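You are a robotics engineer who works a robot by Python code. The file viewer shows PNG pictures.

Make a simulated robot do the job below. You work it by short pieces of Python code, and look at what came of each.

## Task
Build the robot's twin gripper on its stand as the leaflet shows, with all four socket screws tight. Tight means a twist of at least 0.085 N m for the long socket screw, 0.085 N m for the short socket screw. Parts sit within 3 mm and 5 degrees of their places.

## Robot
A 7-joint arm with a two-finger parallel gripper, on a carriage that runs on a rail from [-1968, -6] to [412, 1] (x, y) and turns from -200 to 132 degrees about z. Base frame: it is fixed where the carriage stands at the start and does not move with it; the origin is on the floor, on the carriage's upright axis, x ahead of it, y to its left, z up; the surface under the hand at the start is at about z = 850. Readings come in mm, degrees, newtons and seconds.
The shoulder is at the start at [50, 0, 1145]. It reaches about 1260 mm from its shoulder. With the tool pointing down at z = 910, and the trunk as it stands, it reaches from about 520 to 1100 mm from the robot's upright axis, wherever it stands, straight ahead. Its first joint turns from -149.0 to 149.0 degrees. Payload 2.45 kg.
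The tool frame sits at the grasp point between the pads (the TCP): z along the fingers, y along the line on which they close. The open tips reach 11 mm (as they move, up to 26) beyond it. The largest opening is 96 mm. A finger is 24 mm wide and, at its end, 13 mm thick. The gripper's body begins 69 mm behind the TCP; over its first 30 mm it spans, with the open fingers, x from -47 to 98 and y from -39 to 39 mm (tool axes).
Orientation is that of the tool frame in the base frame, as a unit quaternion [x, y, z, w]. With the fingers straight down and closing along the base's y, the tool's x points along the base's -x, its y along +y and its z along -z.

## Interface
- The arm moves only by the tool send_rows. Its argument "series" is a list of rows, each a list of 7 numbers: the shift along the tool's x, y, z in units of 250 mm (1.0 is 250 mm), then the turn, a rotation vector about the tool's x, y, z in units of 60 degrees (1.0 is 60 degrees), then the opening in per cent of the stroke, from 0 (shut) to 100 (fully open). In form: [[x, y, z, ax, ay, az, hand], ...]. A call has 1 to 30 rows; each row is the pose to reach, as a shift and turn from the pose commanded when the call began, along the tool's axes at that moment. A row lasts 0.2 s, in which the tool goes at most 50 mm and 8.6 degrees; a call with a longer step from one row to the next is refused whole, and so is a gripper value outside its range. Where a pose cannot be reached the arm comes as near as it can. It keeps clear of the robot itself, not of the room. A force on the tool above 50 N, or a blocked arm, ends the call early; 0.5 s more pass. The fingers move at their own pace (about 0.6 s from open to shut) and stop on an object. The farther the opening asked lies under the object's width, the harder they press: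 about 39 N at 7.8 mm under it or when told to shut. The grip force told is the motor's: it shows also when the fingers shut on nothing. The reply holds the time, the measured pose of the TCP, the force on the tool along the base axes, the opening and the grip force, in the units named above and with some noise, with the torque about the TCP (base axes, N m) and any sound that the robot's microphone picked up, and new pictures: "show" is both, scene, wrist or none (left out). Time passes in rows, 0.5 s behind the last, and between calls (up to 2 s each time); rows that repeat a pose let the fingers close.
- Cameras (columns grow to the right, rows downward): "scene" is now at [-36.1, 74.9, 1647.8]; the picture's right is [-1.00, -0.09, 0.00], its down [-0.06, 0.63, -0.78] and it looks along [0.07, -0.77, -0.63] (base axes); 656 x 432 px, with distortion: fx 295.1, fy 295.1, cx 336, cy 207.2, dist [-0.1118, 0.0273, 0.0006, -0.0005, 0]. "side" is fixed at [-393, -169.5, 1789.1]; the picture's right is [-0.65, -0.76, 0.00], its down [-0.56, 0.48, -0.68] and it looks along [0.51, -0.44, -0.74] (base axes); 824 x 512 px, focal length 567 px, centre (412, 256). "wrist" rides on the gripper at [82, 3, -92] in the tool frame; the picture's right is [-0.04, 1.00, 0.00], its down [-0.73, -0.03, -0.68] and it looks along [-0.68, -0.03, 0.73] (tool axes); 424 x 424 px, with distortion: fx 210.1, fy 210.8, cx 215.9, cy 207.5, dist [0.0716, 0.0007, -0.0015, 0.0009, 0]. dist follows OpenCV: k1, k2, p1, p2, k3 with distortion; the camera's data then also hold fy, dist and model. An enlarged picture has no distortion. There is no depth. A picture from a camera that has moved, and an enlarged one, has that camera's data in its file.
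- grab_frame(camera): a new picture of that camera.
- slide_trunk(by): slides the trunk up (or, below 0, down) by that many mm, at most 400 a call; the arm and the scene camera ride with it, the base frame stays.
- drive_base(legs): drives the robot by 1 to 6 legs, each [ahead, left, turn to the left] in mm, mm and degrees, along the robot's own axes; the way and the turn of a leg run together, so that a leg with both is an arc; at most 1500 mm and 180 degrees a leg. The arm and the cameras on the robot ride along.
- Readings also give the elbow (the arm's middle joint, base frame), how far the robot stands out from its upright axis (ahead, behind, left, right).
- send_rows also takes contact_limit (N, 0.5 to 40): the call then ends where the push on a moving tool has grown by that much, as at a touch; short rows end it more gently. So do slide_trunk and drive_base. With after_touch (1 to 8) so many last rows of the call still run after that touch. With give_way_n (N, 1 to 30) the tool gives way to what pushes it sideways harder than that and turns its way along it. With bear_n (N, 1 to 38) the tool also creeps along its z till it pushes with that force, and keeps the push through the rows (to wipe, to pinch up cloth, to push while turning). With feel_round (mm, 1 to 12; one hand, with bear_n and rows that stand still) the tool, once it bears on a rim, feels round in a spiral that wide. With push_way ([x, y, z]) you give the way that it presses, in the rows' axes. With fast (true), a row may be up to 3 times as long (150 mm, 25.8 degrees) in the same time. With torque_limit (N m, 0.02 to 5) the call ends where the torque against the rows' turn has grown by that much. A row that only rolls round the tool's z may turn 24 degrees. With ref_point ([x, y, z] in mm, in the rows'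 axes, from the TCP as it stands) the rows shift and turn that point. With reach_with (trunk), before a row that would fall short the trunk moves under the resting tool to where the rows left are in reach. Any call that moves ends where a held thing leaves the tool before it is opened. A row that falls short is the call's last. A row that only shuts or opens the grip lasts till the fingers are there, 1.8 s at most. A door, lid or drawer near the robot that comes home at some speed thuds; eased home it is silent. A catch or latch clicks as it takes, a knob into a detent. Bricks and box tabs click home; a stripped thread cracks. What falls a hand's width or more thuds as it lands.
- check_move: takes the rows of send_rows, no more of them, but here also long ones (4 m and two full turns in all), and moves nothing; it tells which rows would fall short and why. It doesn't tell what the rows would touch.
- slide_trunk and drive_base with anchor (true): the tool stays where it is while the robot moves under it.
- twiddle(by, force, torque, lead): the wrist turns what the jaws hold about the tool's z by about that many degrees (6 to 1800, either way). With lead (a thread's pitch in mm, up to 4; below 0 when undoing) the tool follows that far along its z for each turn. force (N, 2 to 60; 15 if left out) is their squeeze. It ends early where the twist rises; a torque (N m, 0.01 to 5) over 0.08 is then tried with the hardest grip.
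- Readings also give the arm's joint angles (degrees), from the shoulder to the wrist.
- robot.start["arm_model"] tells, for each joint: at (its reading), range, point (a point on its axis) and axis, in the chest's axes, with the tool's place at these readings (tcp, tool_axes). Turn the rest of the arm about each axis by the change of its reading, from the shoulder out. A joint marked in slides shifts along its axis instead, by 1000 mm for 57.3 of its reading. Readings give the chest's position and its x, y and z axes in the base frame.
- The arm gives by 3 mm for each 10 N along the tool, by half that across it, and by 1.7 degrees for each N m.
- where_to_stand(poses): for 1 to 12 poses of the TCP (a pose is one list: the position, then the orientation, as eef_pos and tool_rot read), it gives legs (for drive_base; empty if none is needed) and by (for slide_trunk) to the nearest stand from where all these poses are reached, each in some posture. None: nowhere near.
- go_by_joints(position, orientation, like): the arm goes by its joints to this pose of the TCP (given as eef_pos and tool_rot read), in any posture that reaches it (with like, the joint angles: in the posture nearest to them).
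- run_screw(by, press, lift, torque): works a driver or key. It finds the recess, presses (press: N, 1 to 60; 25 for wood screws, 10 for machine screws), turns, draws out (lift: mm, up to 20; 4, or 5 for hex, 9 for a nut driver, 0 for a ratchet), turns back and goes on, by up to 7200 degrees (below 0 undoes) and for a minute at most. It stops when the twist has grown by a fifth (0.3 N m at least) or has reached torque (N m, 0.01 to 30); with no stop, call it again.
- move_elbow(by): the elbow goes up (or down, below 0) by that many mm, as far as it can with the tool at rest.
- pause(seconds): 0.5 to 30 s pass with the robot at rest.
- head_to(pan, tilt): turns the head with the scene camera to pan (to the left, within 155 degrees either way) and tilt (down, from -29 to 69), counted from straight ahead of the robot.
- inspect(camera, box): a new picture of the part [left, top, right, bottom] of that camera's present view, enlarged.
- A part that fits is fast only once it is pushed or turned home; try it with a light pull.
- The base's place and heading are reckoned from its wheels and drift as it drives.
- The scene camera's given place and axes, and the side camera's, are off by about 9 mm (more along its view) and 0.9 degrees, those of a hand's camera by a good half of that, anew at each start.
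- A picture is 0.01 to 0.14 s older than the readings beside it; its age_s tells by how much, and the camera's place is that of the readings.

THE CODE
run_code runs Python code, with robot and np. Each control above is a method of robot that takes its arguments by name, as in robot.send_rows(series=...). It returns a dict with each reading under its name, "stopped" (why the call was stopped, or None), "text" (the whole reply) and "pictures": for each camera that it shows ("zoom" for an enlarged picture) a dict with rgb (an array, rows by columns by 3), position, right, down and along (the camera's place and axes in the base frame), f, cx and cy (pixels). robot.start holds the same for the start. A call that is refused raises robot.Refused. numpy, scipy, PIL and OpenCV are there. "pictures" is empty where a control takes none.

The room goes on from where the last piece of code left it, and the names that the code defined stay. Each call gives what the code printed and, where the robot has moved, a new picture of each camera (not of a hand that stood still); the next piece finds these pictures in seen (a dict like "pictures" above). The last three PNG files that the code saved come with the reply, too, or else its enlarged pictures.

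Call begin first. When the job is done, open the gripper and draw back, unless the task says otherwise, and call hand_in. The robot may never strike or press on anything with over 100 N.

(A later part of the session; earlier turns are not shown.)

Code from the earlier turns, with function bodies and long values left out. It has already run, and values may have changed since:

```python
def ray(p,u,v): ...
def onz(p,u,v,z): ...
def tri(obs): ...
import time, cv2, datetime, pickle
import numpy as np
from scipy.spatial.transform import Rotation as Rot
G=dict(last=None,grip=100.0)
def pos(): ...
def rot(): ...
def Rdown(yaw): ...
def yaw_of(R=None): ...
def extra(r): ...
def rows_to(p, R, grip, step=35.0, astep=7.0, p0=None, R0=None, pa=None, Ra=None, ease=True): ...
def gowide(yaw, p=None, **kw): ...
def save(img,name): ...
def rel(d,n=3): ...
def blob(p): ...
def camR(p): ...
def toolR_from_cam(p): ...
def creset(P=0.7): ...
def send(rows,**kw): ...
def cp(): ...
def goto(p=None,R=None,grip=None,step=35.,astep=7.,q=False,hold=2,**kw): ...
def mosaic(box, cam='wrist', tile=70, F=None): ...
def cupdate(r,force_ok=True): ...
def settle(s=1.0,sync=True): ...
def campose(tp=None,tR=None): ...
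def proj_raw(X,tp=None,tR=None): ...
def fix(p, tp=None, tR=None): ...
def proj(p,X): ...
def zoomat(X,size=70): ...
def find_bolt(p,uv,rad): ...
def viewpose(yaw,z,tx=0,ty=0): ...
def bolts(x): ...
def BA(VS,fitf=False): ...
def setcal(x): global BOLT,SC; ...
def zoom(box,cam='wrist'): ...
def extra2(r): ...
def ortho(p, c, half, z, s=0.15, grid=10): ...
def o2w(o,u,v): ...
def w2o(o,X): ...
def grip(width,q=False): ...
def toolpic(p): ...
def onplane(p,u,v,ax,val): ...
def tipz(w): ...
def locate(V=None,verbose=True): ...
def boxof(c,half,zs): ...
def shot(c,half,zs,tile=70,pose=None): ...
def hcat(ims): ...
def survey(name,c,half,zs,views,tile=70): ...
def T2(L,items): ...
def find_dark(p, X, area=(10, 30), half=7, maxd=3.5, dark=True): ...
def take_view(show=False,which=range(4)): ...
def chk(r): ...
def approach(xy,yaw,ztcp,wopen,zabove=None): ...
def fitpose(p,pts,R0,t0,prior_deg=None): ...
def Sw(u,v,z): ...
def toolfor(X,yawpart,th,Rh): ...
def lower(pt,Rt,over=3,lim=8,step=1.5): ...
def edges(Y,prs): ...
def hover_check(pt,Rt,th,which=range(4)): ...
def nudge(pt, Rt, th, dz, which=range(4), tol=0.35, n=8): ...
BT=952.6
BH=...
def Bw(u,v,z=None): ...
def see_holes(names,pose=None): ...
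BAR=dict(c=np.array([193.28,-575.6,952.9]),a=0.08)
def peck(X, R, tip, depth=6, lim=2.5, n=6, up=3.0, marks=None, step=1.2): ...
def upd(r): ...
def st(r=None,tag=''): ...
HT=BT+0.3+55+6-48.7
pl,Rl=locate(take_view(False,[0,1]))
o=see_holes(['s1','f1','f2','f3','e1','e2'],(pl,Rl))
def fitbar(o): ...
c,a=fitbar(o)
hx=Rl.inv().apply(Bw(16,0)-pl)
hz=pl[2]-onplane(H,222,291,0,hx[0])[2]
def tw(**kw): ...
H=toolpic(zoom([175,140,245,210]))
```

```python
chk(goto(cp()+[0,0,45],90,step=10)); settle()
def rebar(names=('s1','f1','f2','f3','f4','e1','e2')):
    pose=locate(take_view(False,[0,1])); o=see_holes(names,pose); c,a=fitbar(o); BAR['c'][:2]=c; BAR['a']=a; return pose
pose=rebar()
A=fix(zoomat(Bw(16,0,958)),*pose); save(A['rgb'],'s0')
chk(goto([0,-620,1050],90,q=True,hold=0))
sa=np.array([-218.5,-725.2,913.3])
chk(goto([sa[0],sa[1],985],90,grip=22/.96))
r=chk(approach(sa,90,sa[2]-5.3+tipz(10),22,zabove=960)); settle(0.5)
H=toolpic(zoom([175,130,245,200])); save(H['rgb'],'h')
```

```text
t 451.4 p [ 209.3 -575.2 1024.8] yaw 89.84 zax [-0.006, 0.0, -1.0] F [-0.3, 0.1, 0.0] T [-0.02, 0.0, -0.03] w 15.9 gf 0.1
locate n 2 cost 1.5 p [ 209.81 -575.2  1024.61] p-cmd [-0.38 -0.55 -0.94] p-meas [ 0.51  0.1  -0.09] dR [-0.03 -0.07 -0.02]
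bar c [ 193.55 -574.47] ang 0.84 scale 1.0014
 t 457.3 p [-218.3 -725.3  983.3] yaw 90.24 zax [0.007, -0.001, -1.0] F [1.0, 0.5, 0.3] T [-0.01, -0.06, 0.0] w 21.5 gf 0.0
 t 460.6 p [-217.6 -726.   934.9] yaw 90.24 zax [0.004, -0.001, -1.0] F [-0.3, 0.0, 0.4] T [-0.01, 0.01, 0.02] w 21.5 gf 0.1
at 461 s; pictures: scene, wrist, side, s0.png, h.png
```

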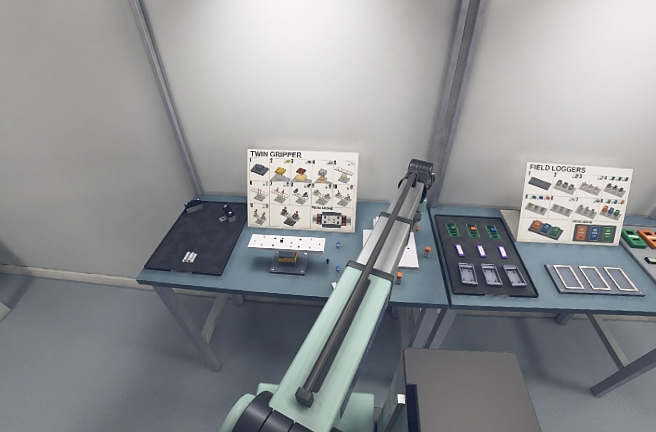

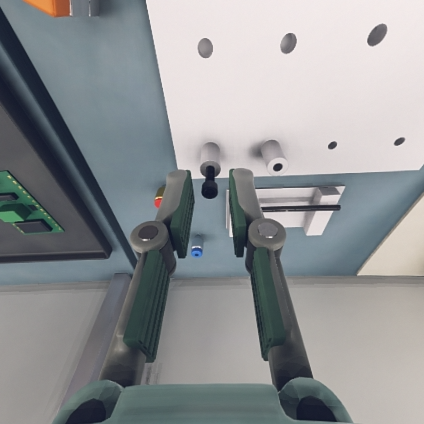

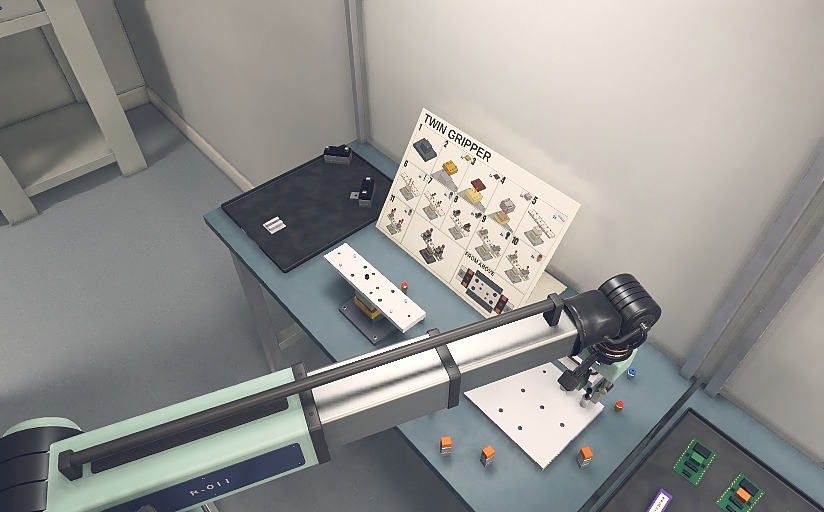

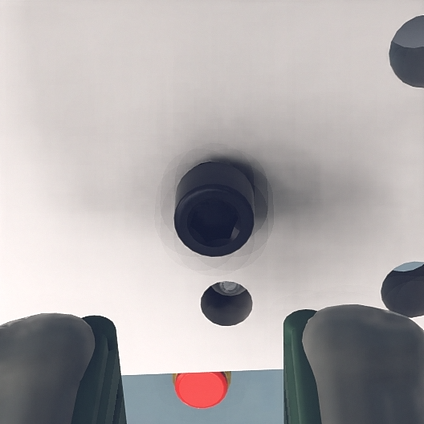

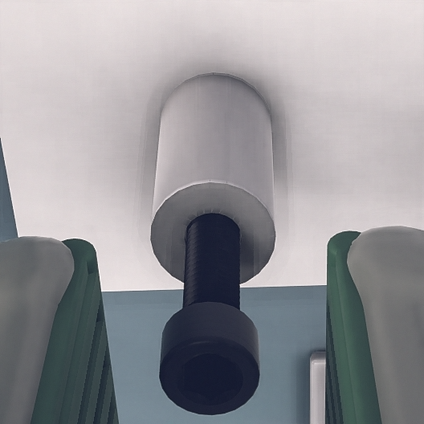

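```python
print('head1 top',onplane(A,214,220,1,Bw(16,0)[1]))
zt=(pos()[2]+cp()[2])/2-913.3; print(onplane(H,210,374,2,zt))
grip(13); r=grip(0)
chk(goto(cp()+[0,0,70],step=5,contact_limit=8)); chk(goto(cp()+[30,60,40],step=20,q=True))
chk(goto([0,-620,1070],90,q=True,hold=0)); chk(goto(Bw(-16,-0,BT+81+15),90)); settle()
H=toolpic(mosaic([175,100,245,200])); save(H['rgb'],'h')
def tip_from(H,ztip,r=2.9,x0=195,x1=260):
    g=cv2.cvtColor(H['rgb'],cv2.COLOR_RGB2GRAY).astype(float)
    return g
```

```text
head1 top [ 210.1  -574.24  961.1 ]
[-0.63 -0.66 21.06]
grip t 462.7 p [-217.6 -726.   934.8] yaw 89.68 zax [0.003, -0.0, -1.0] F [-1.0, 0.1, 0.2] T [-0.04, 0.01, 0.01] w 13.0 gf 0.0
grip t 464.2 p [-217.6 -726.   934.8] yaw 89.68 zax [0.003, -0.0, -1.0] F [0.2, 0.1, 0.0] T [0.0, 0.05, 0.02] w 9.9 gf 39.2
 t 468.0 p [-216.9 -727.1 1002.1] yaw 89.68 zax [0.003, -0.0, -1.0] F [0.0, -0.4, -0.8] T [0.0, 0.0, -0.01] w 9.9 gf 39.0
 t 474.1 p [ 179.5 -577.7 1047.7] yaw 89.68 zax [-0.003, 0.003, -1.0] F [0.6, 1.0, 0.3] T [0.0, -0.01, 0.02] w 9.9 gf 38.7
!! off target [-1.95  2.99  0.9 ]
at 475 s; pictures: scene, wrist, side, h.png
```

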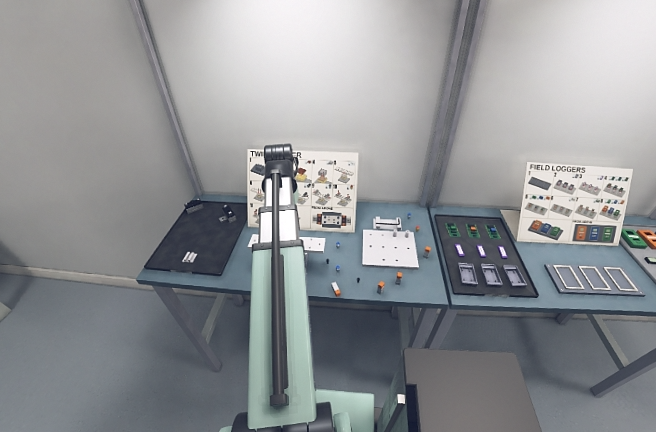

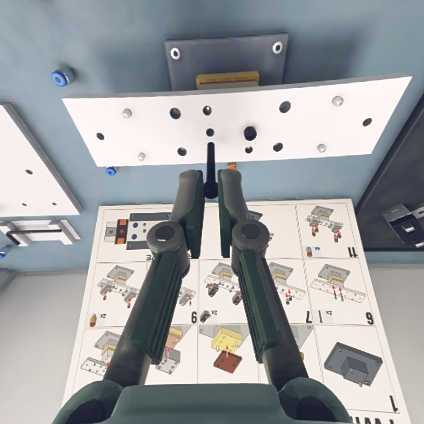

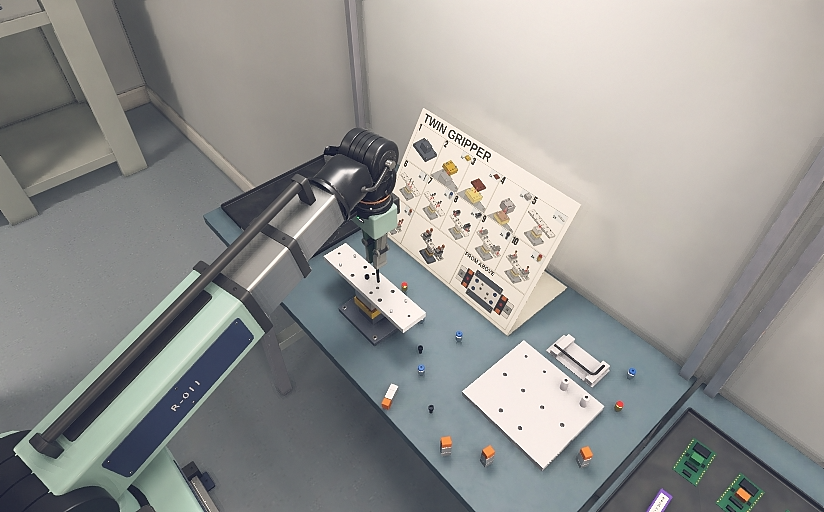

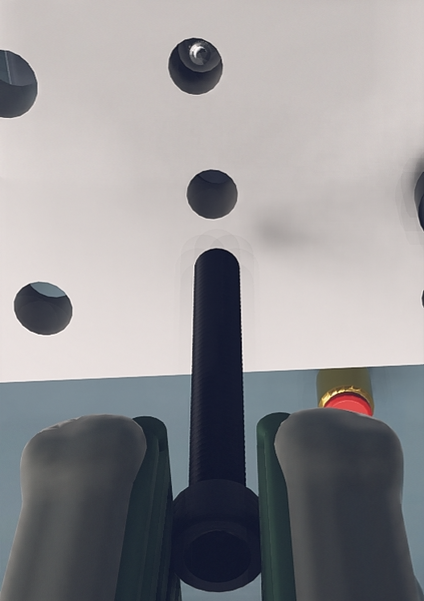

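```python
def send(rows,**kw):
    r=upd(robot.send_rows(series=rows,**kw)); G['grip']=rows[-1][6]
    special=any(k in kw for k in('bear_n','give_way_n','feel_round','ref_point'))
    if r['stopped'] or special:
        creset()
    else:
        l=np.array(rows[-1]); d=G['CR'].apply(l[:3]*250)
        G['Cp']=G['Cp']+d; G['CR']=G['CR']*Rot.from_rotvec(np.radians(l[3:6]*60))
        G['P']+=(np.linalg.norm(d)*0.003)**2+0.003
        cupdate(r)
    return r
def vsync(true,var=0.4):
    k=G['P']/(G['P']+var); G['Cp']=G['Cp']+k*(np.array(true)-G['Cp']); G['P']*=1-k
G['P']=3; G['Cp']=pos()
pl,Rl=locate(take_view(False,[0,1])); vsync(pl)
hd=onplane(H,216,552,2,21.0); ne=onplane(H,217,249,2,81.5); print('head',hd,'near edge',ne)
tip=np.array([ne[0]-2.8,ne[1],81.8]); print(tip)
ok=peck(Bw(-16,0),90,tip,depth=8,marks=['h1','f2','f1'])
assert ok
X=Bw(-16,0); base=X-Rdown(90).apply((tip+hd)/2*[1,1,0]+[0,0,tip[2]])
r=goto(base-[0,0,52],90,step=2.5,contact_limit=4); r=settle(0.6,sync=False); print('depth',base[2]-pos()[2],r['mean force'])
H=toolpic(zoom([175,140,245,210])); save(H['rgb'],'h')
```

```text
locate n 2 cost 0.8 p [ 179.47 -577.92 1047.56] p-cmd [-0.13 -0.22 -0.14] p-meas [-0.13 -0.22 -0.14] dR [ 0.02 -0.01  0.03]
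head [-0.71 -0.1  21.  ] near edge [ 1.46 -0.81 81.5 ]
[-1.34 -0.81 81.8 ]
  hover true-cmd [-0.4  -0.04] bias [-0.2  -0.02]
   >> stopped in row 7: contact
STOP t 479.2 p [ 177.9 -572.8 1033.9] yaw 90.16 zax [-0.001, -0.001, -1.0] F [0.1, 0.2, 0.8] T [0.02, -0.04, -0.02] w 9.9 gf 39.2
 peck 0 dz -0.8 xy [-0.47  0.57] F [0.1, 0.2, 0.8]
  hover true-cmd [0.02 0.25] bias [-0.13  0.07]
 peck 1 dz -8.0 xy [2.43 0.17] F [-1.6, 0.2, -0.2]
 t 489.2 p [ 176.6 -574.   982.7] yaw 90.16 zax [0.001, -0.001, -1.0] F [-0.1, -0.3, -1.1] T [0.01, -0.08, 0.01] w 9.9 gf 38.5
depth 51.90000000000009 [-0.45, -0.47, -0.81]
at 490 s; pictures: scene, wrist, side, h.png
```

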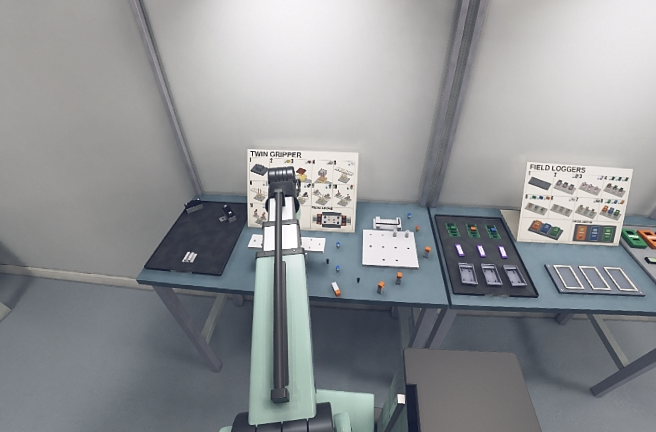

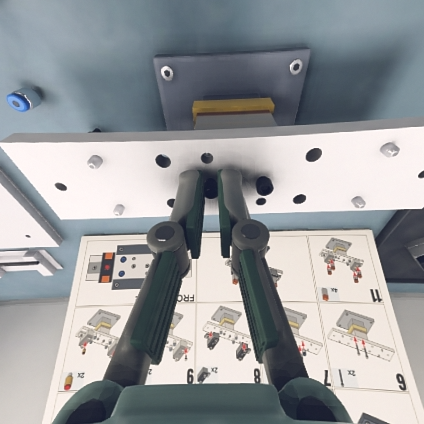

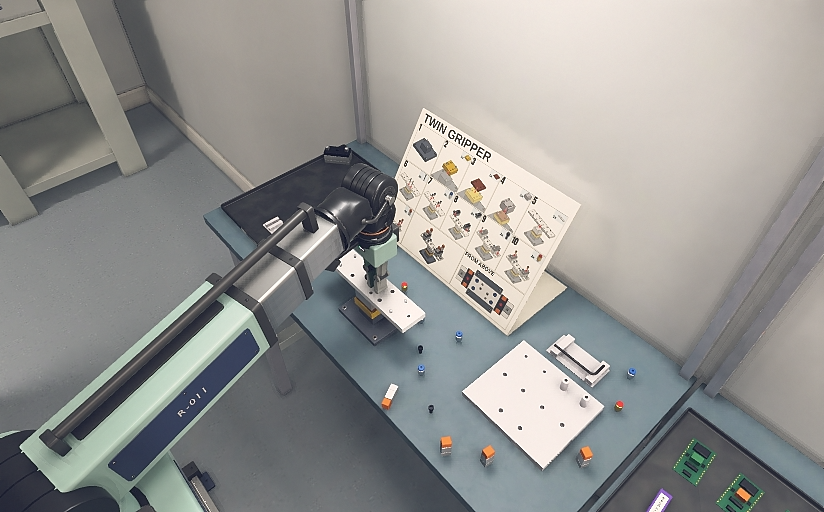

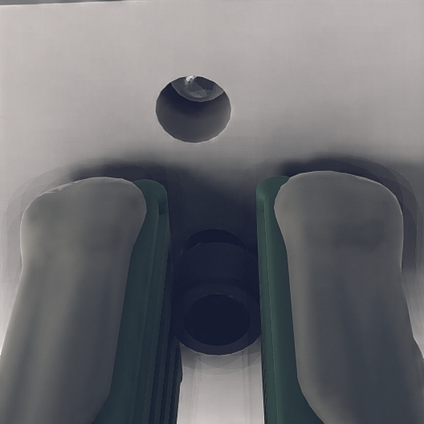

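```python
grip(19); settle(0.5)
pl,Rl=rebar(('f1','f2','f3','f4','e1','e2'))
H=toolpic(zoom([175,140,245,210])); save(H['rgb'],'h0')
X=Bw(-16,0); print(X)
chk(goto([X[0],X[1],962.4-4.5+tipz(10)],90,step=2)); settle(0.5)
r=tw(by=540,force=15,lead=1.0)
H=toolpic(zoom([175,140,245,210])); save(H['rgb'],'h')
```

```text
grip t 491.1 p [ 176.7 -574.   982.8] yaw 90.16 zax [0.001, -0.001, -1.0] F [0.4, 0.3, 0.0] T [0.04, -0.02, -0.01] w 19.4 gf 0.1
locate n 2 cost 1.7 p [ 177.63 -574.11  982.93] p-cmd [-0.06 -0.36  0.23] p-meas [ 0.93 -0.11  0.13] dR [-0.08 -0.07  0.11]
bar c [ 193.02 -574.16] ang 0.42 scale 1.0006
[ 177.02 -574.28  952.9 ]
 t 492.3 p [ 176.7 -574.   982.8] yaw 90.16 zax [0.001, -0.001, -1.0] F [-0.6, 0.8, 0.0] T [0.02, -0.02, 0.01] w 19.4 gf 0.1
   >> fingers rolled: 540.0 | strokes: 5
twiddle t 528.1 p [ 176.2 -574.2  982.3] yaw 90.00 zax [0.004, -0.004, -1.0] F [0.0, 0.3, 0.9] T [0.0, -0.02, 0.0] w 15.6 gf 0.0
   j [77.5, 95.3, 3.7, 3.7, 0.2, -94.9, 12.4]
at 528 s; pictures: scene, wrist, side, h0.png, h.png
```

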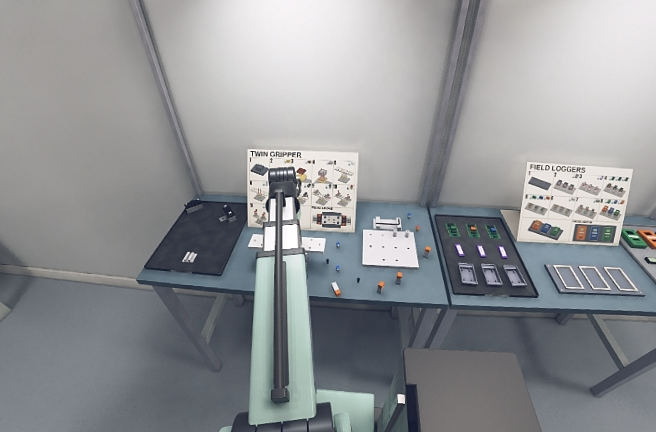

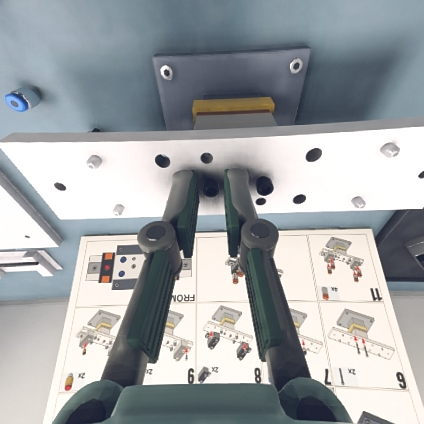

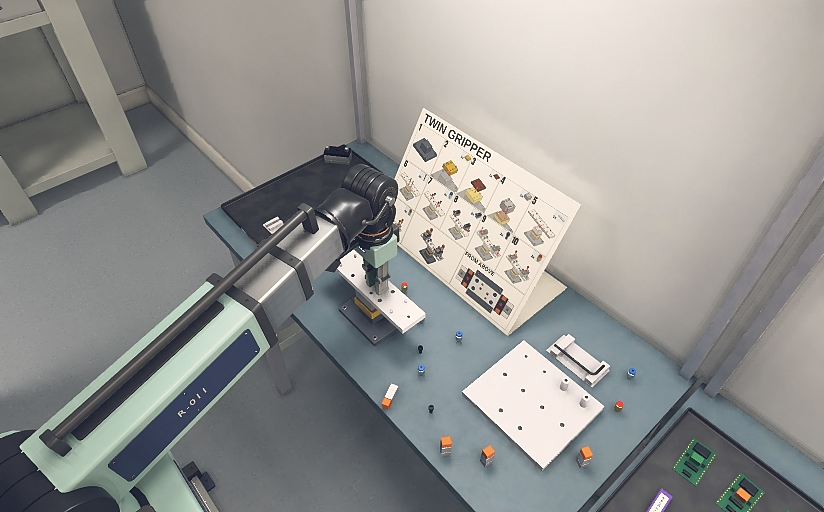

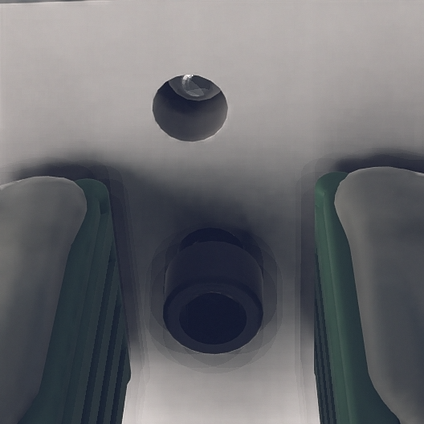

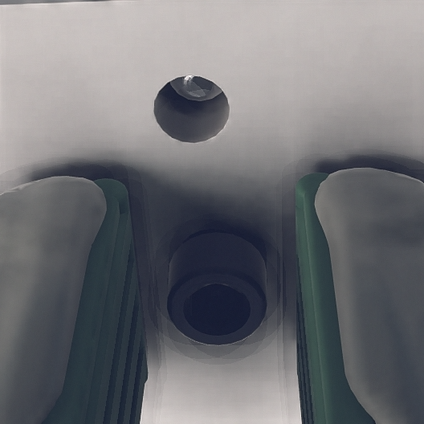

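```python
chk(goto([X[0],X[1]+0.1,982.2],90,step=2)); settle(0.5)
r=tw(by=1080,force=15,lead=1.0,torque=0.13)
print(r['text'])
H=toolpic(zoom([175,140,245,210])); save(H['rgb'],'h')
```

```text
t 528.8 p [ 179.  -574.6  981.5] yaw 90.00 zax [-0.006, 0.003, -1.0] F [0.3, 0.0, 0.0] T [0.0, -0.05, -0.02] w 15.6 gf 0.1
   >> fingers rolled: 860.0 | strokes: 8
twiddle t 591.7 p [ 177.9 -573.7  981.2] yaw -49.80 zax [0.008, 0.007, -1.0] F [-1.4, -0.3, 0.7] T [-0.05, 0.02, -0.02] w 15.6 gf 0.1
   j [77.6, 95.1, 3.8, 3.8, 0.5, -95.3, 152.2]
time: 591.7
eef_pos: [177.9, -573.7, 981.2]
tool_rot: [0.907, -0.421, 0.002, -0.005]
wrist_force: [-1.4, -0.3, 0.7]
mean force: [0.1, 0.01, 0.01]
wrist_torque: [-0.05, 0.02, -0.02]
grip_width: 15.6
grasp_force: 0.1
joint angles: [77.6, 95.1, 3.8, 3.8, 0.5, -95.3, 152.2]
elbow: [154.4, -476.7, 1191.1]
trunk travel left (down, up): [-650.0, 60.0]
robot x, y, heading: [-2.2, 2.1, 0.2]
stands out: [623.0, 2178.0, 220.0, 667.0]
chest position: [0.4, -1.4, 1143.8]
chest axes: [[1.0, 0.0, 0.0], [0.0, 1.0, 0.0], [0.0, 0.0, 1.0]]
head pan, tilt: [-84.6, 39.2]
fingers rolled: 860.0
strokes: 8
at 592 s; pictures: scene, wrist, side, h.png
```

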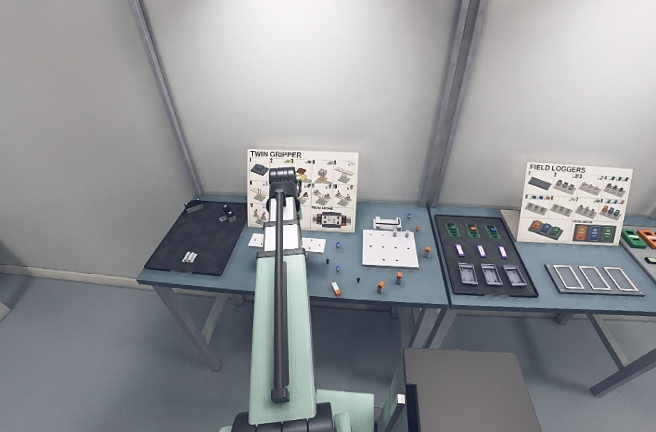

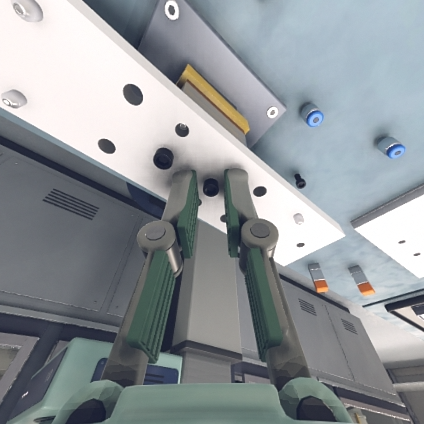

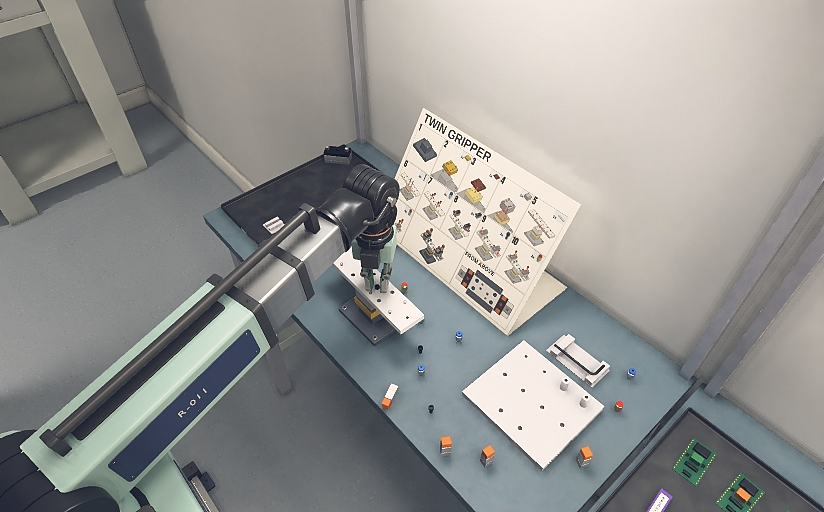

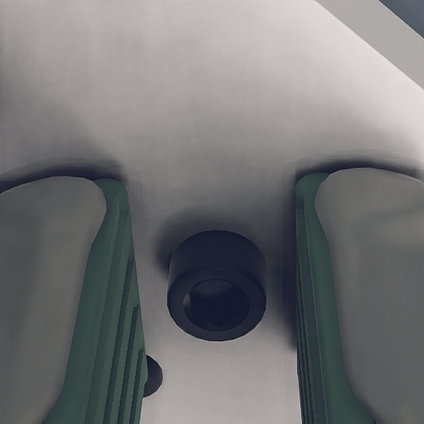

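```python
chk(goto([X[0],X[1]+0.1,980.8],20,grip=18/.96,q=True,hold=0)); chk(goto([X[0],X[1]+0.1,980.6],90)); settle(0.5)
H=toolpic(zoom([175,140,245,210])); save(H['rgb'],'h0')
r=tw(by=480,force=15,lead=1.0,torque=0.13)
H=toolpic(zoom([175,140,245,210])); save(H['rgb'],'h')
```

```text
t 597.5 p [ 177.9 -576.2  980.2] yaw 90.00 zax [0.004, 0.001, -1.0] F [-0.9, 0.7, 2.3] T [-0.04, 0.07, 0.0] w 18.1 gf 0.1
   >> fingers rolled: 41.0 | strokes: 2 | stopped: the twist at the wrist rose to the torque asked for
twiddle t 609.8 p [ 178.2 -574.5  980.6] yaw 103.07 zax [0.001, 0.002, -1.0] F [-0.6, 0.6, 0.1] T [-0.02, -0.01, 0.0] w 15.4 gf 0.0
   j [77.5, 95.1, 3.7, 3.7, 0.1, -95.2, -0.5]
at 610 s; pictures: scene, wrist, side, h0.png, h.png
```

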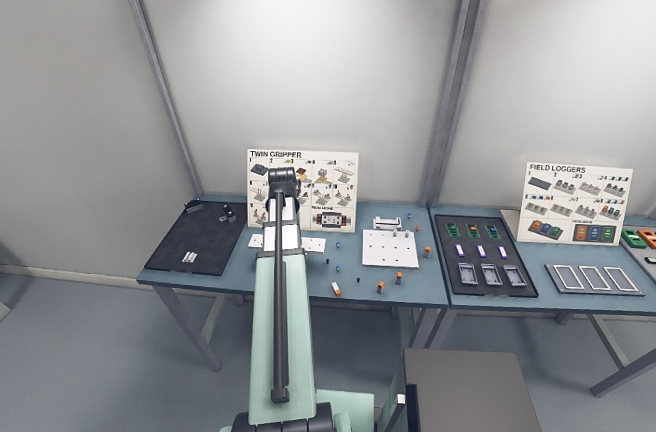

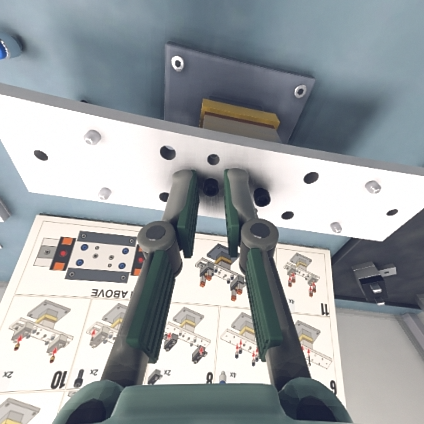

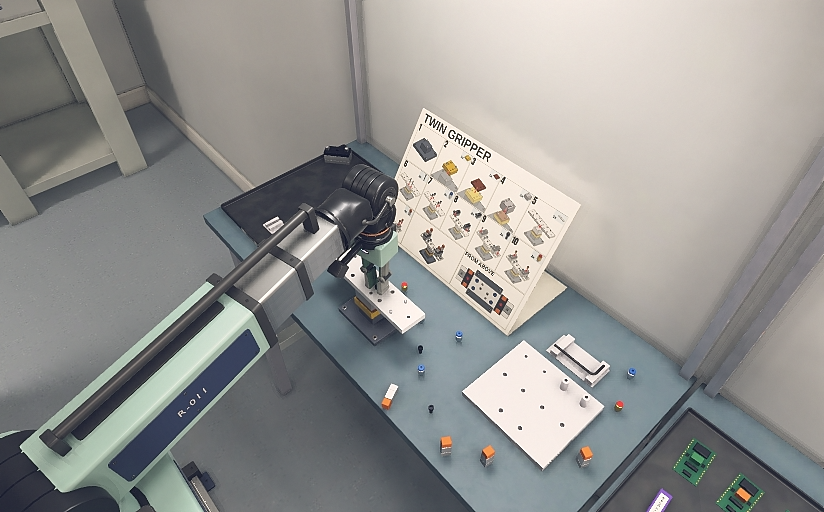

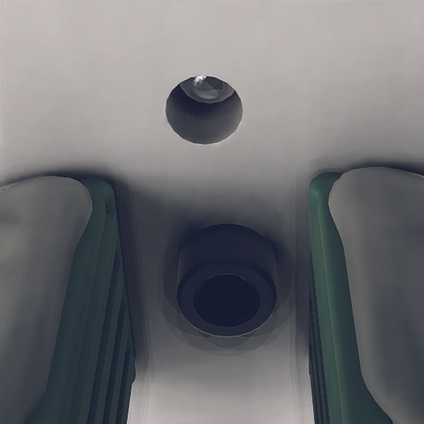

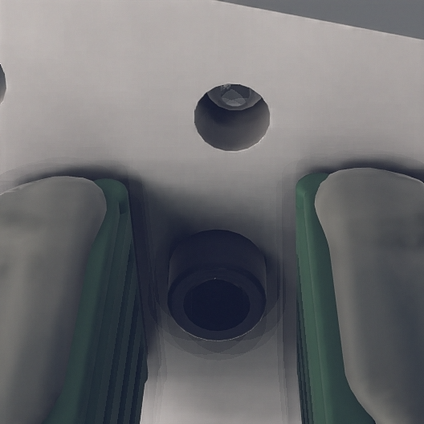

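```python
chk(goto(cp()+[0,0,35],90,step=10,q=True)); settle()
pl,Rl=rebar(('f1','f2','f3','f4','e1','e2')); vsync(pl)
X=Bw(16,0)
chk(goto([X[0],X[1],1000],90,grip=18/.96,q=True)); chk(goto([X[0],X[1],982.6],90,step=4,contact_limit=4)); settle(0.5)
H=toolpic(zoom([175,140,245,210])); save(H['rgb'],'h0')
r=tw(by=720,force=15,lead=1.0,torque=0.13)
H=toolpic(zoom([175,140,245,210])); save(H['rgb'],'h')
```

```text
locate n 2 cost 4.4 p [ 178.1  -572.88 1015.48] p-cmd [-0.31  1.11 -0.22] p-meas [-0.4   0.52 -0.32] dR [ 0.07 -0.09  0.07]
bar c [ 193.09 -574.09] ang -0.16 scale 1.0005
 t 615.6 p [ 208.5 -575.2  984.5] yaw 90.00 zax [0.001, 0.001, -1.0] F [-0.2, 0.1, -0.4] T [0.02, 0.05, 0.0] w 17.9 gf 0.2
   >> fingers rolled: 720.0 | strokes: 6
twiddle t 660.8 p [ 210.8 -574.8  981.6] yaw 90.57 zax [0.001, -0.001, -1.0] F [0.4, 0.0, -0.3] T [0.0, -0.02, 0.01] w 15.8 gf 0.0
   j [74.4, 95.1, 3.9, 3.9, 0.0, -94.8, 14.9]
at 661 s; pictures: scene, wrist, side, h0.png, h.png
```

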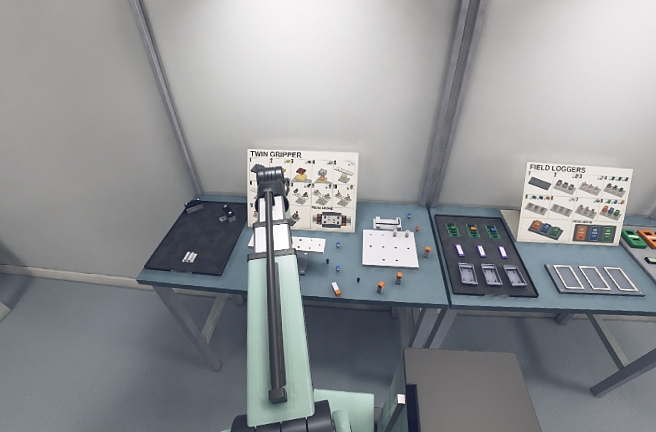

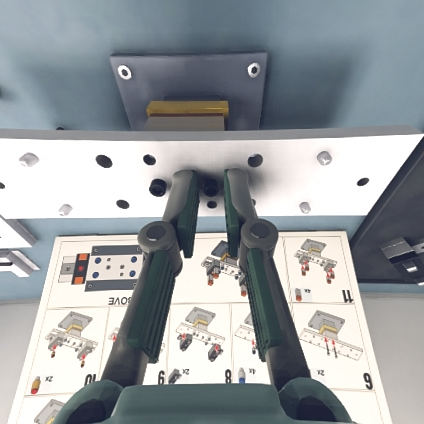

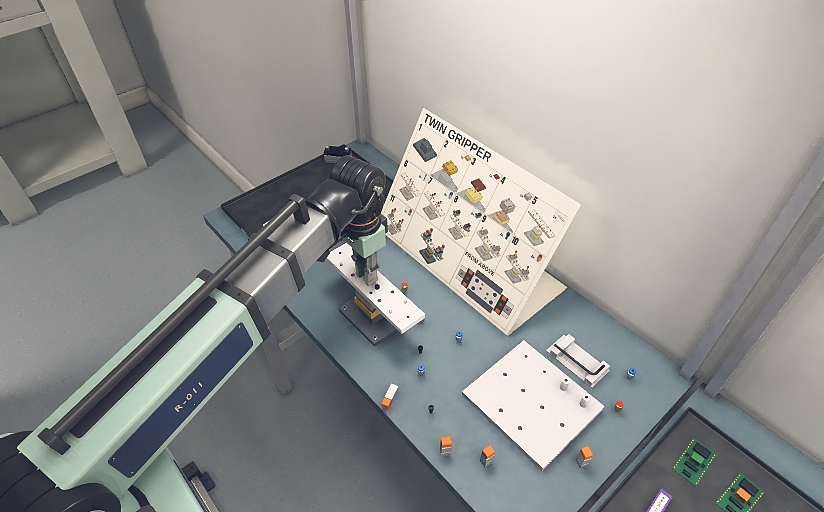

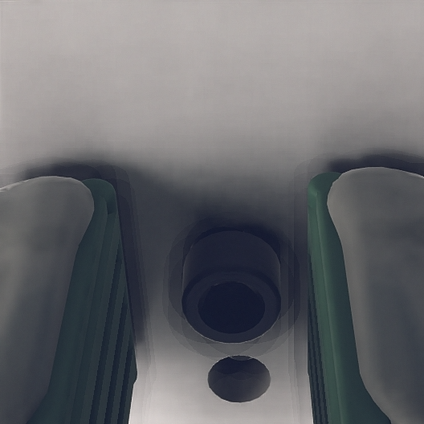

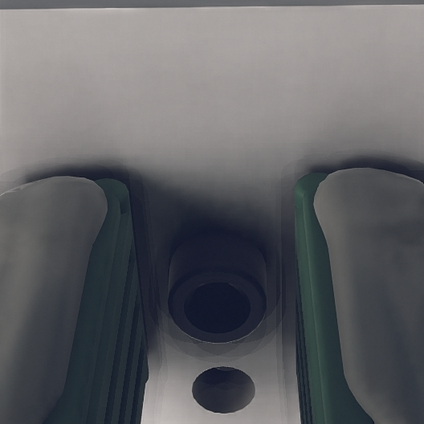

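```python
r=tw(by=480,force=15,lead=1.0,torque=0.13)
H=toolpic(zoom([175,140,245,210])); save(H['rgb'],'h')
```

```text
>> fingers rolled: 151.0 | strokes: 5 | stopped: it turns too hard, or the strokes slip, at about 0.12 N m
twiddle t 692.8 p [ 210.8 -575.3  981.7] yaw 27.54 zax [-0.004, 0.001, -1.0] F [0.4, -0.2, 0.5] T [0.01, -0.03, 0.03] w 15.8 gf 0.1
   j [74.4, 95.1, 4.0, 4.0, -0.1, -95.2, 78.0]
at 693 s; pictures: scene, wrist, side, h.png
```

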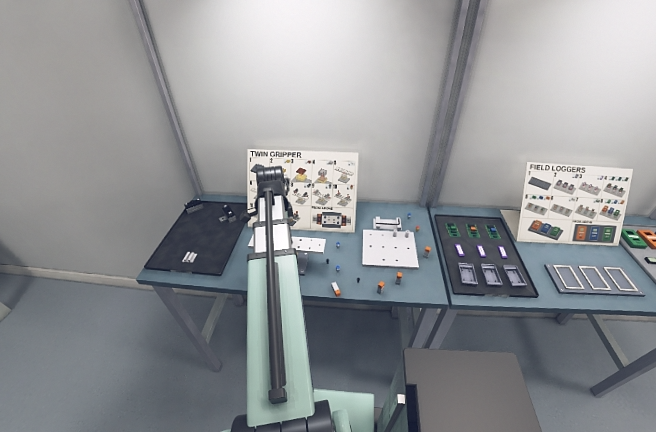

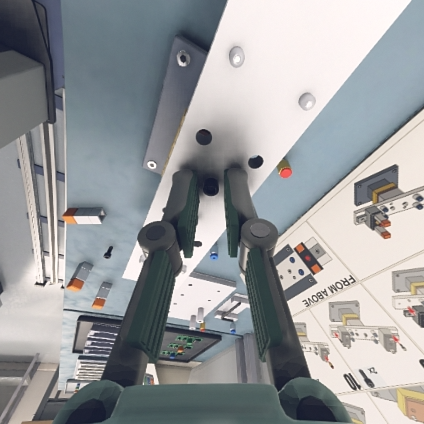

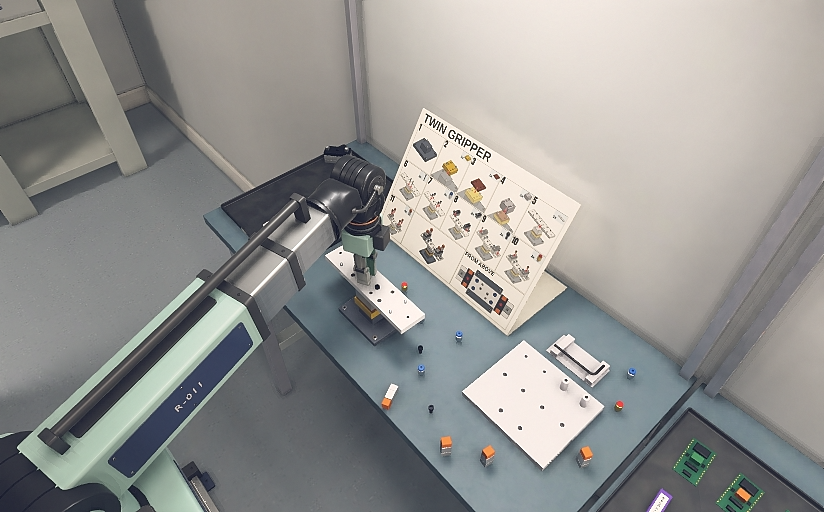

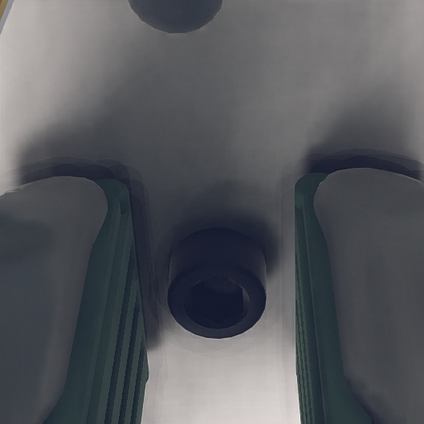

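```python
def meanT(n=6):
    T=[];F=[]
    for i in range(n):
        r=upd(robot.pause(seconds=0.5)); T.append(r['wrist_torque']); F.append(r['mean force'])
    return np.mean(T,0),np.mean(F,0)
def bright(im,g=0.6): return (255*(im/255.)**g).clip(0,255)
def hexview(X,pose=None):
    q=fix(zoomat(X),*(pose or (None,None))); o=ortho(q,X,7,X[2],0.04); im=o['rgb'].astype(float)
    c=im[100:250,100:250]; return ((im-np.percentile(c,1))/(np.percentile(c,99)*1.6-np.percentile(c,1))*255).clip(0,255)
def torque_test(X,steps=(3,3,4,5,5,8),wopen=17):
    h0=hexview(X); T0,_=meanT(8); print('zero',T0.round(3).tolist())
    grip(0,q=True); T,F=meanT(4); print('grip',(T-T0).round(3).tolist(),F,G['last']['grip_width'])
    tot=0
    for a in steps:
        r=send([[0,0,0,0,0,a/60*k/3,0] for k in(1,2,3)]+[[0,0,0,0,0,a/60,0]]); tot+=a
        T,F=meanT(6); print(' turned',tot,'Tz %.3f'%(T-T0)[2],'F',F,'w',G['last']['grip_width'],'yaw %.1f'%yaw_of())
        if (T-T0)[2]>0.2: break
    grip(wopen,q=True); h1=hexview(X); return np.hstack([h0,h1])
im=torque_test(Bw(16,0,958.9)); save(im,'hex')
```

```text
zero [0.003, -0.003, -0.001]
grip [0.005, -0.008, 0.004] [-0.12 -0.09  0.31] 8.5
 turned 3 Tz 0.025 F [-0.03  2.71  0.19] w 8.5 yaw 24.7
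 turned 6 Tz 0.021 F [-0.11  0.53  0.05] w 8.5 yaw 21.8
 turned 10 Tz 0.031 F [ 2.09 -2.08  0.3 ] w 8.5 yaw 17.7
 turned 15 Tz 0.023 F [ 0.39 -2.67  0.53] w 8.5 yaw 12.7
 turned 20 Tz 0.031 F [ 0.06 -0.98 -0.01] w 8.5 yaw 7.9
 turned 28 Tz 0.043 F [ 0.09 -0.5   0.05] w 8.5 yaw 0.1
at 726 s; pictures: scene, wrist, side, hex.png
```

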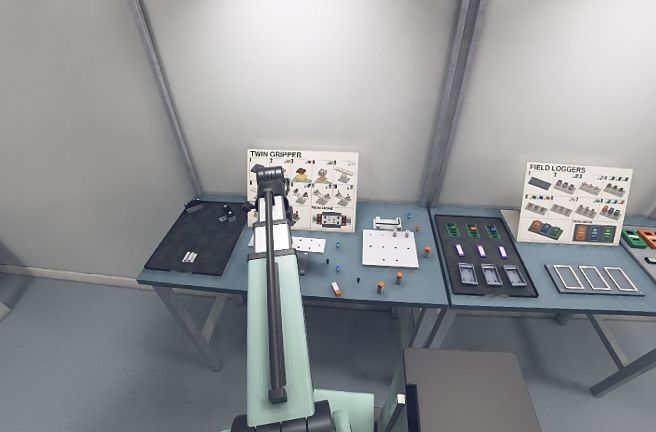

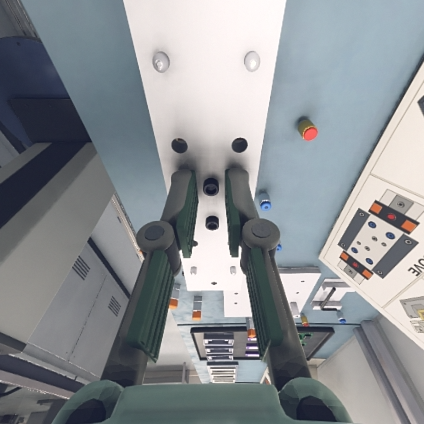

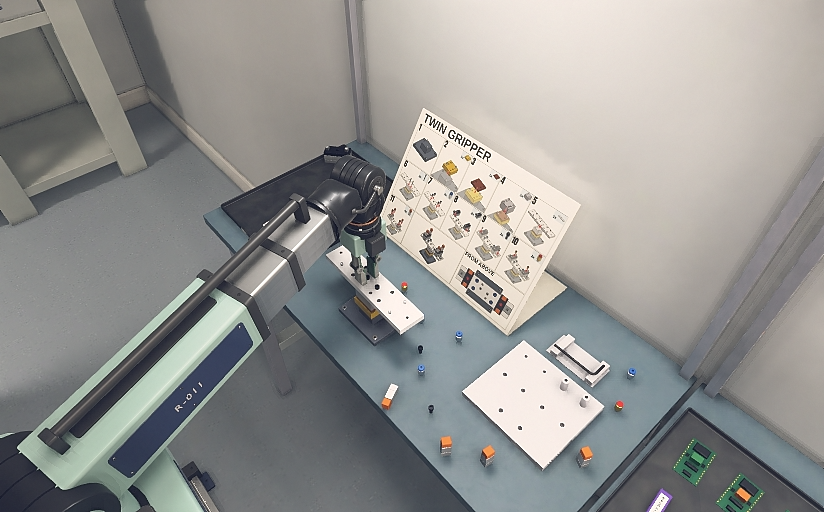

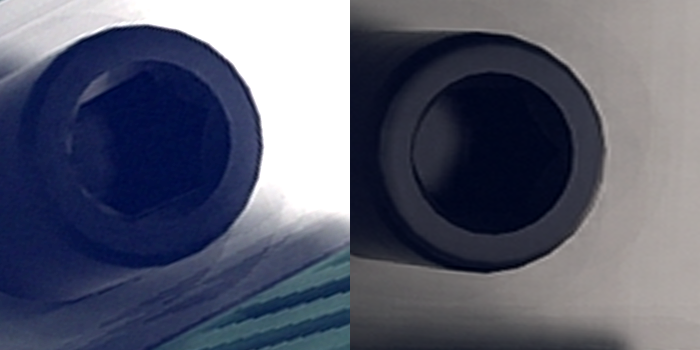

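```python
def hexview(X,pose=None,n=2):
    ims=[]
    for k in range(n):
        q=fix(zoomat(X),*(pose or (None,None))); ims.append(ortho(q,X,7,X[2],0.04)['rgb'].astype(float).mean(2))
    im=np.mean(ims,0); c=im[110:240,110:240]; lo,hi=np.percentile(c,[1,99])
    g=((im-lo)/(hi*1.3-lo)*255).clip(0,255); return np.dstack([g]*3)
def lookhex():
    chk(goto([193,-590,1010],90,q=True,step=15)); settle(); pose=locate(take_view(False,[0,1])); vsync(pose[0])
    return np.hstack([hexview(Bw(16,0,958.9),pose),hexview(Bw(-16,0,958.9),pose)])
chk(goto(cp()+[0,0,25],step=8,q=True))
HX0=lookhex(); save(HX0,'hex')
```

```text
locate n 2 cost 6.3 p [ 193.13 -590.1  1009.69] p-cmd [-0.03  0.06 -0.68] p-meas [-0.37  0.5  -1.71] dR [-0.03  0.    0.04]
at 732 s; pictures: scene, wrist, side, hex.png
```

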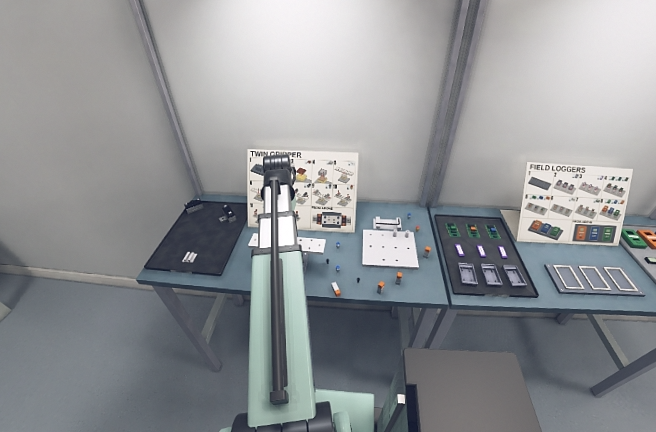

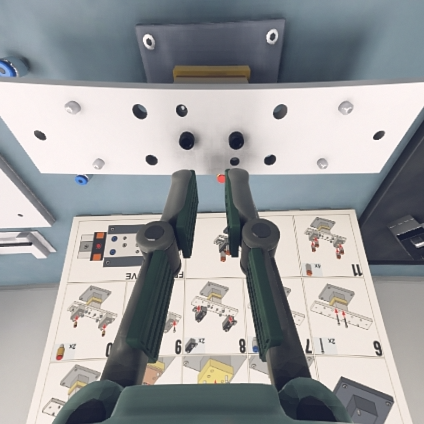

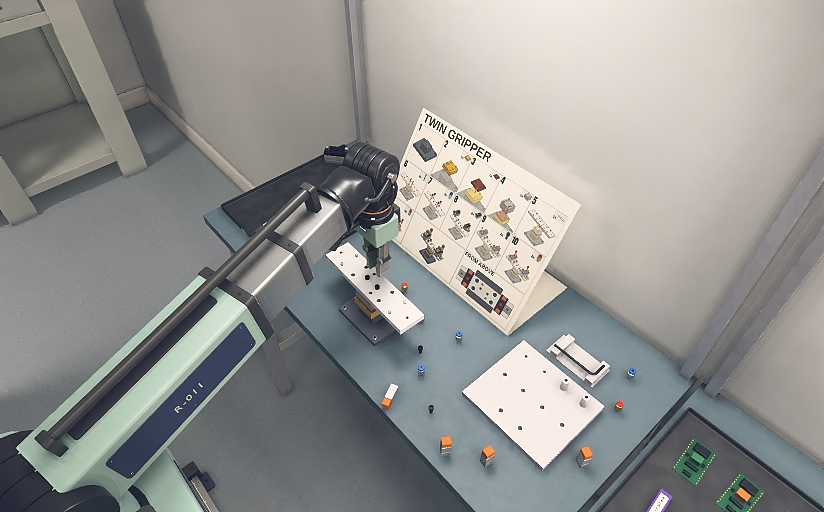

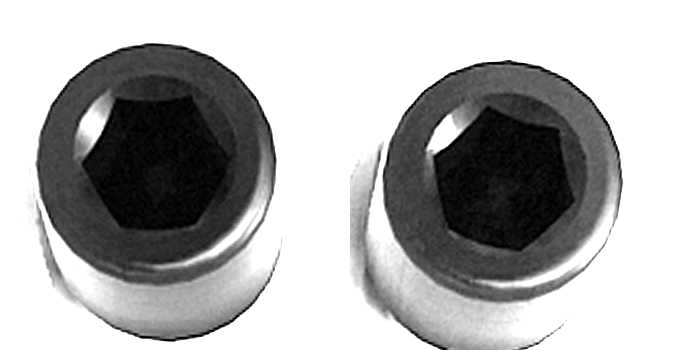

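```python
def hexangle(im):
    g=cv2.GaussianBlur(im[...,0].astype(np.float32),(0,0),1.5)
    cs,_=cv2.findContours((g<38).astype(np.uint8),cv2.RETR_EXTERNAL,cv2.CHAIN_APPROX_NONE)
    c=max(cs,key=cv2.contourArea)[:,0].astype(float); M=cv2.moments(c.astype(np.float32)); ce=np.array([M['m10'],M['m01']])/M['m00']
    d=c-ce; a=np.arctan2(d[:,1],d[:,0]); r=np.hypot(*d.T); z=((r-r.mean())*np.exp(6j*a)).mean()
    return round(float(np.degrees(np.angle(z))/6%60),1),round(float(abs(z)),1),round(float(r.mean()*0.04),2)
print(hexangle(HX0[:,:350]),hexangle(HX0[:,350:]))
def twist(deg,lim,per=4.0):
    n=int(np.ceil(abs(deg)/per)); y0=yaw_of()
    r=send([[0,0,0,0,0,deg/60*(k+1)/n,G['grip']] for k in range(n)],torque_limit=lim)
    print('  twist limit',lim,'turned %.1f'%((y0-yaw_of()+180)%360-180),'T',r['wrist_torque'],'w',r['grip_width'],'stopped' if r['stopped'] else 'ran through')
    return r
def at_head(X,yaw,zt,w=18):
    chk(goto([X[0],X[1],zt+12],yaw,grip=w/.96,q=True,step=15)); settle(0.5)
    r=goto([X[0],X[1],zt],yaw,step=2,contact_limit=3,q=True)
    if r['stopped']: goto(cp()+[0,0,1.2],yaw,q=True)
    st(settle(0.5))
at_head(Bw(16,0),40,BT+0.3+1.3+25.7)
grip(0)
for lim in (0.09,0.12,0.15,0.2):
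    r=twist(20,lim)
    if not r['stopped']: break
grip(18,q=True); chk(goto(cp()+[0,0,25],step=8,q=True))
HX1=lookhex(); save(np.vstack([HX0,HX1]),'hex'); print(hexangle(HX1[:,:350]),hexangle(HX1[:,350:]))
```

```text
(49.0, 1.3, 2.86) (17.5, 1.9, 2.7)
 t 738.0 p [ 208.7 -574.9  980.1] yaw 40.13 zax [-0.002, -0.001, -1.0] F [-1.4, -0.2, 2.2] T [0.02, 0.03, 0.01] w 17.6 gf 0.4
grip t 739.2 p [ 209.9 -575.3  979.5] yaw 40.13 zax [-0.002, -0.001, -1.0] F [1.8, -0.4, 0.6] T [-0.03, -0.04, 0.03] w 10.1 gf 39.3
   >> stopped in row 3: the torque grew by the amount asked; the commanded pose is now the measured one
  twist limit 0.09 turned 1.3 T [0.0, 0.02, -0.02] w 9.4 stopped
   >> stopped in row 3: the torque grew by the amount asked; the commanded pose is now the measured one
  twist limit 0.12 turned 2.0 T [0.01, 0.02, -0.02] w 9.4 stopped
   >> stopped in row 3: the torque grew by the amount asked; the commanded pose is now the measured one
  twist limit 0.15 turned 2.4 T [0.02, 0.0, 0.0] w 9.4 stopped
  twist limit 0.2 turned 19.7 T [-0.02, -0.01, 0.06] w 9.4 ran through
locate n 2 cost 2.6 p [ 192.23 -590.49 1009.96] p-cmd [-0.71 -0.36 -0.23] p-meas [-0.37  0.11 -0.94] dR [-0.03  0.04 -0.08]
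(30.7, 2.1, 2.69) (6.5, 1.0, 2.78)
at 752 s; pictures: scene, wrist, side, hex.png
```

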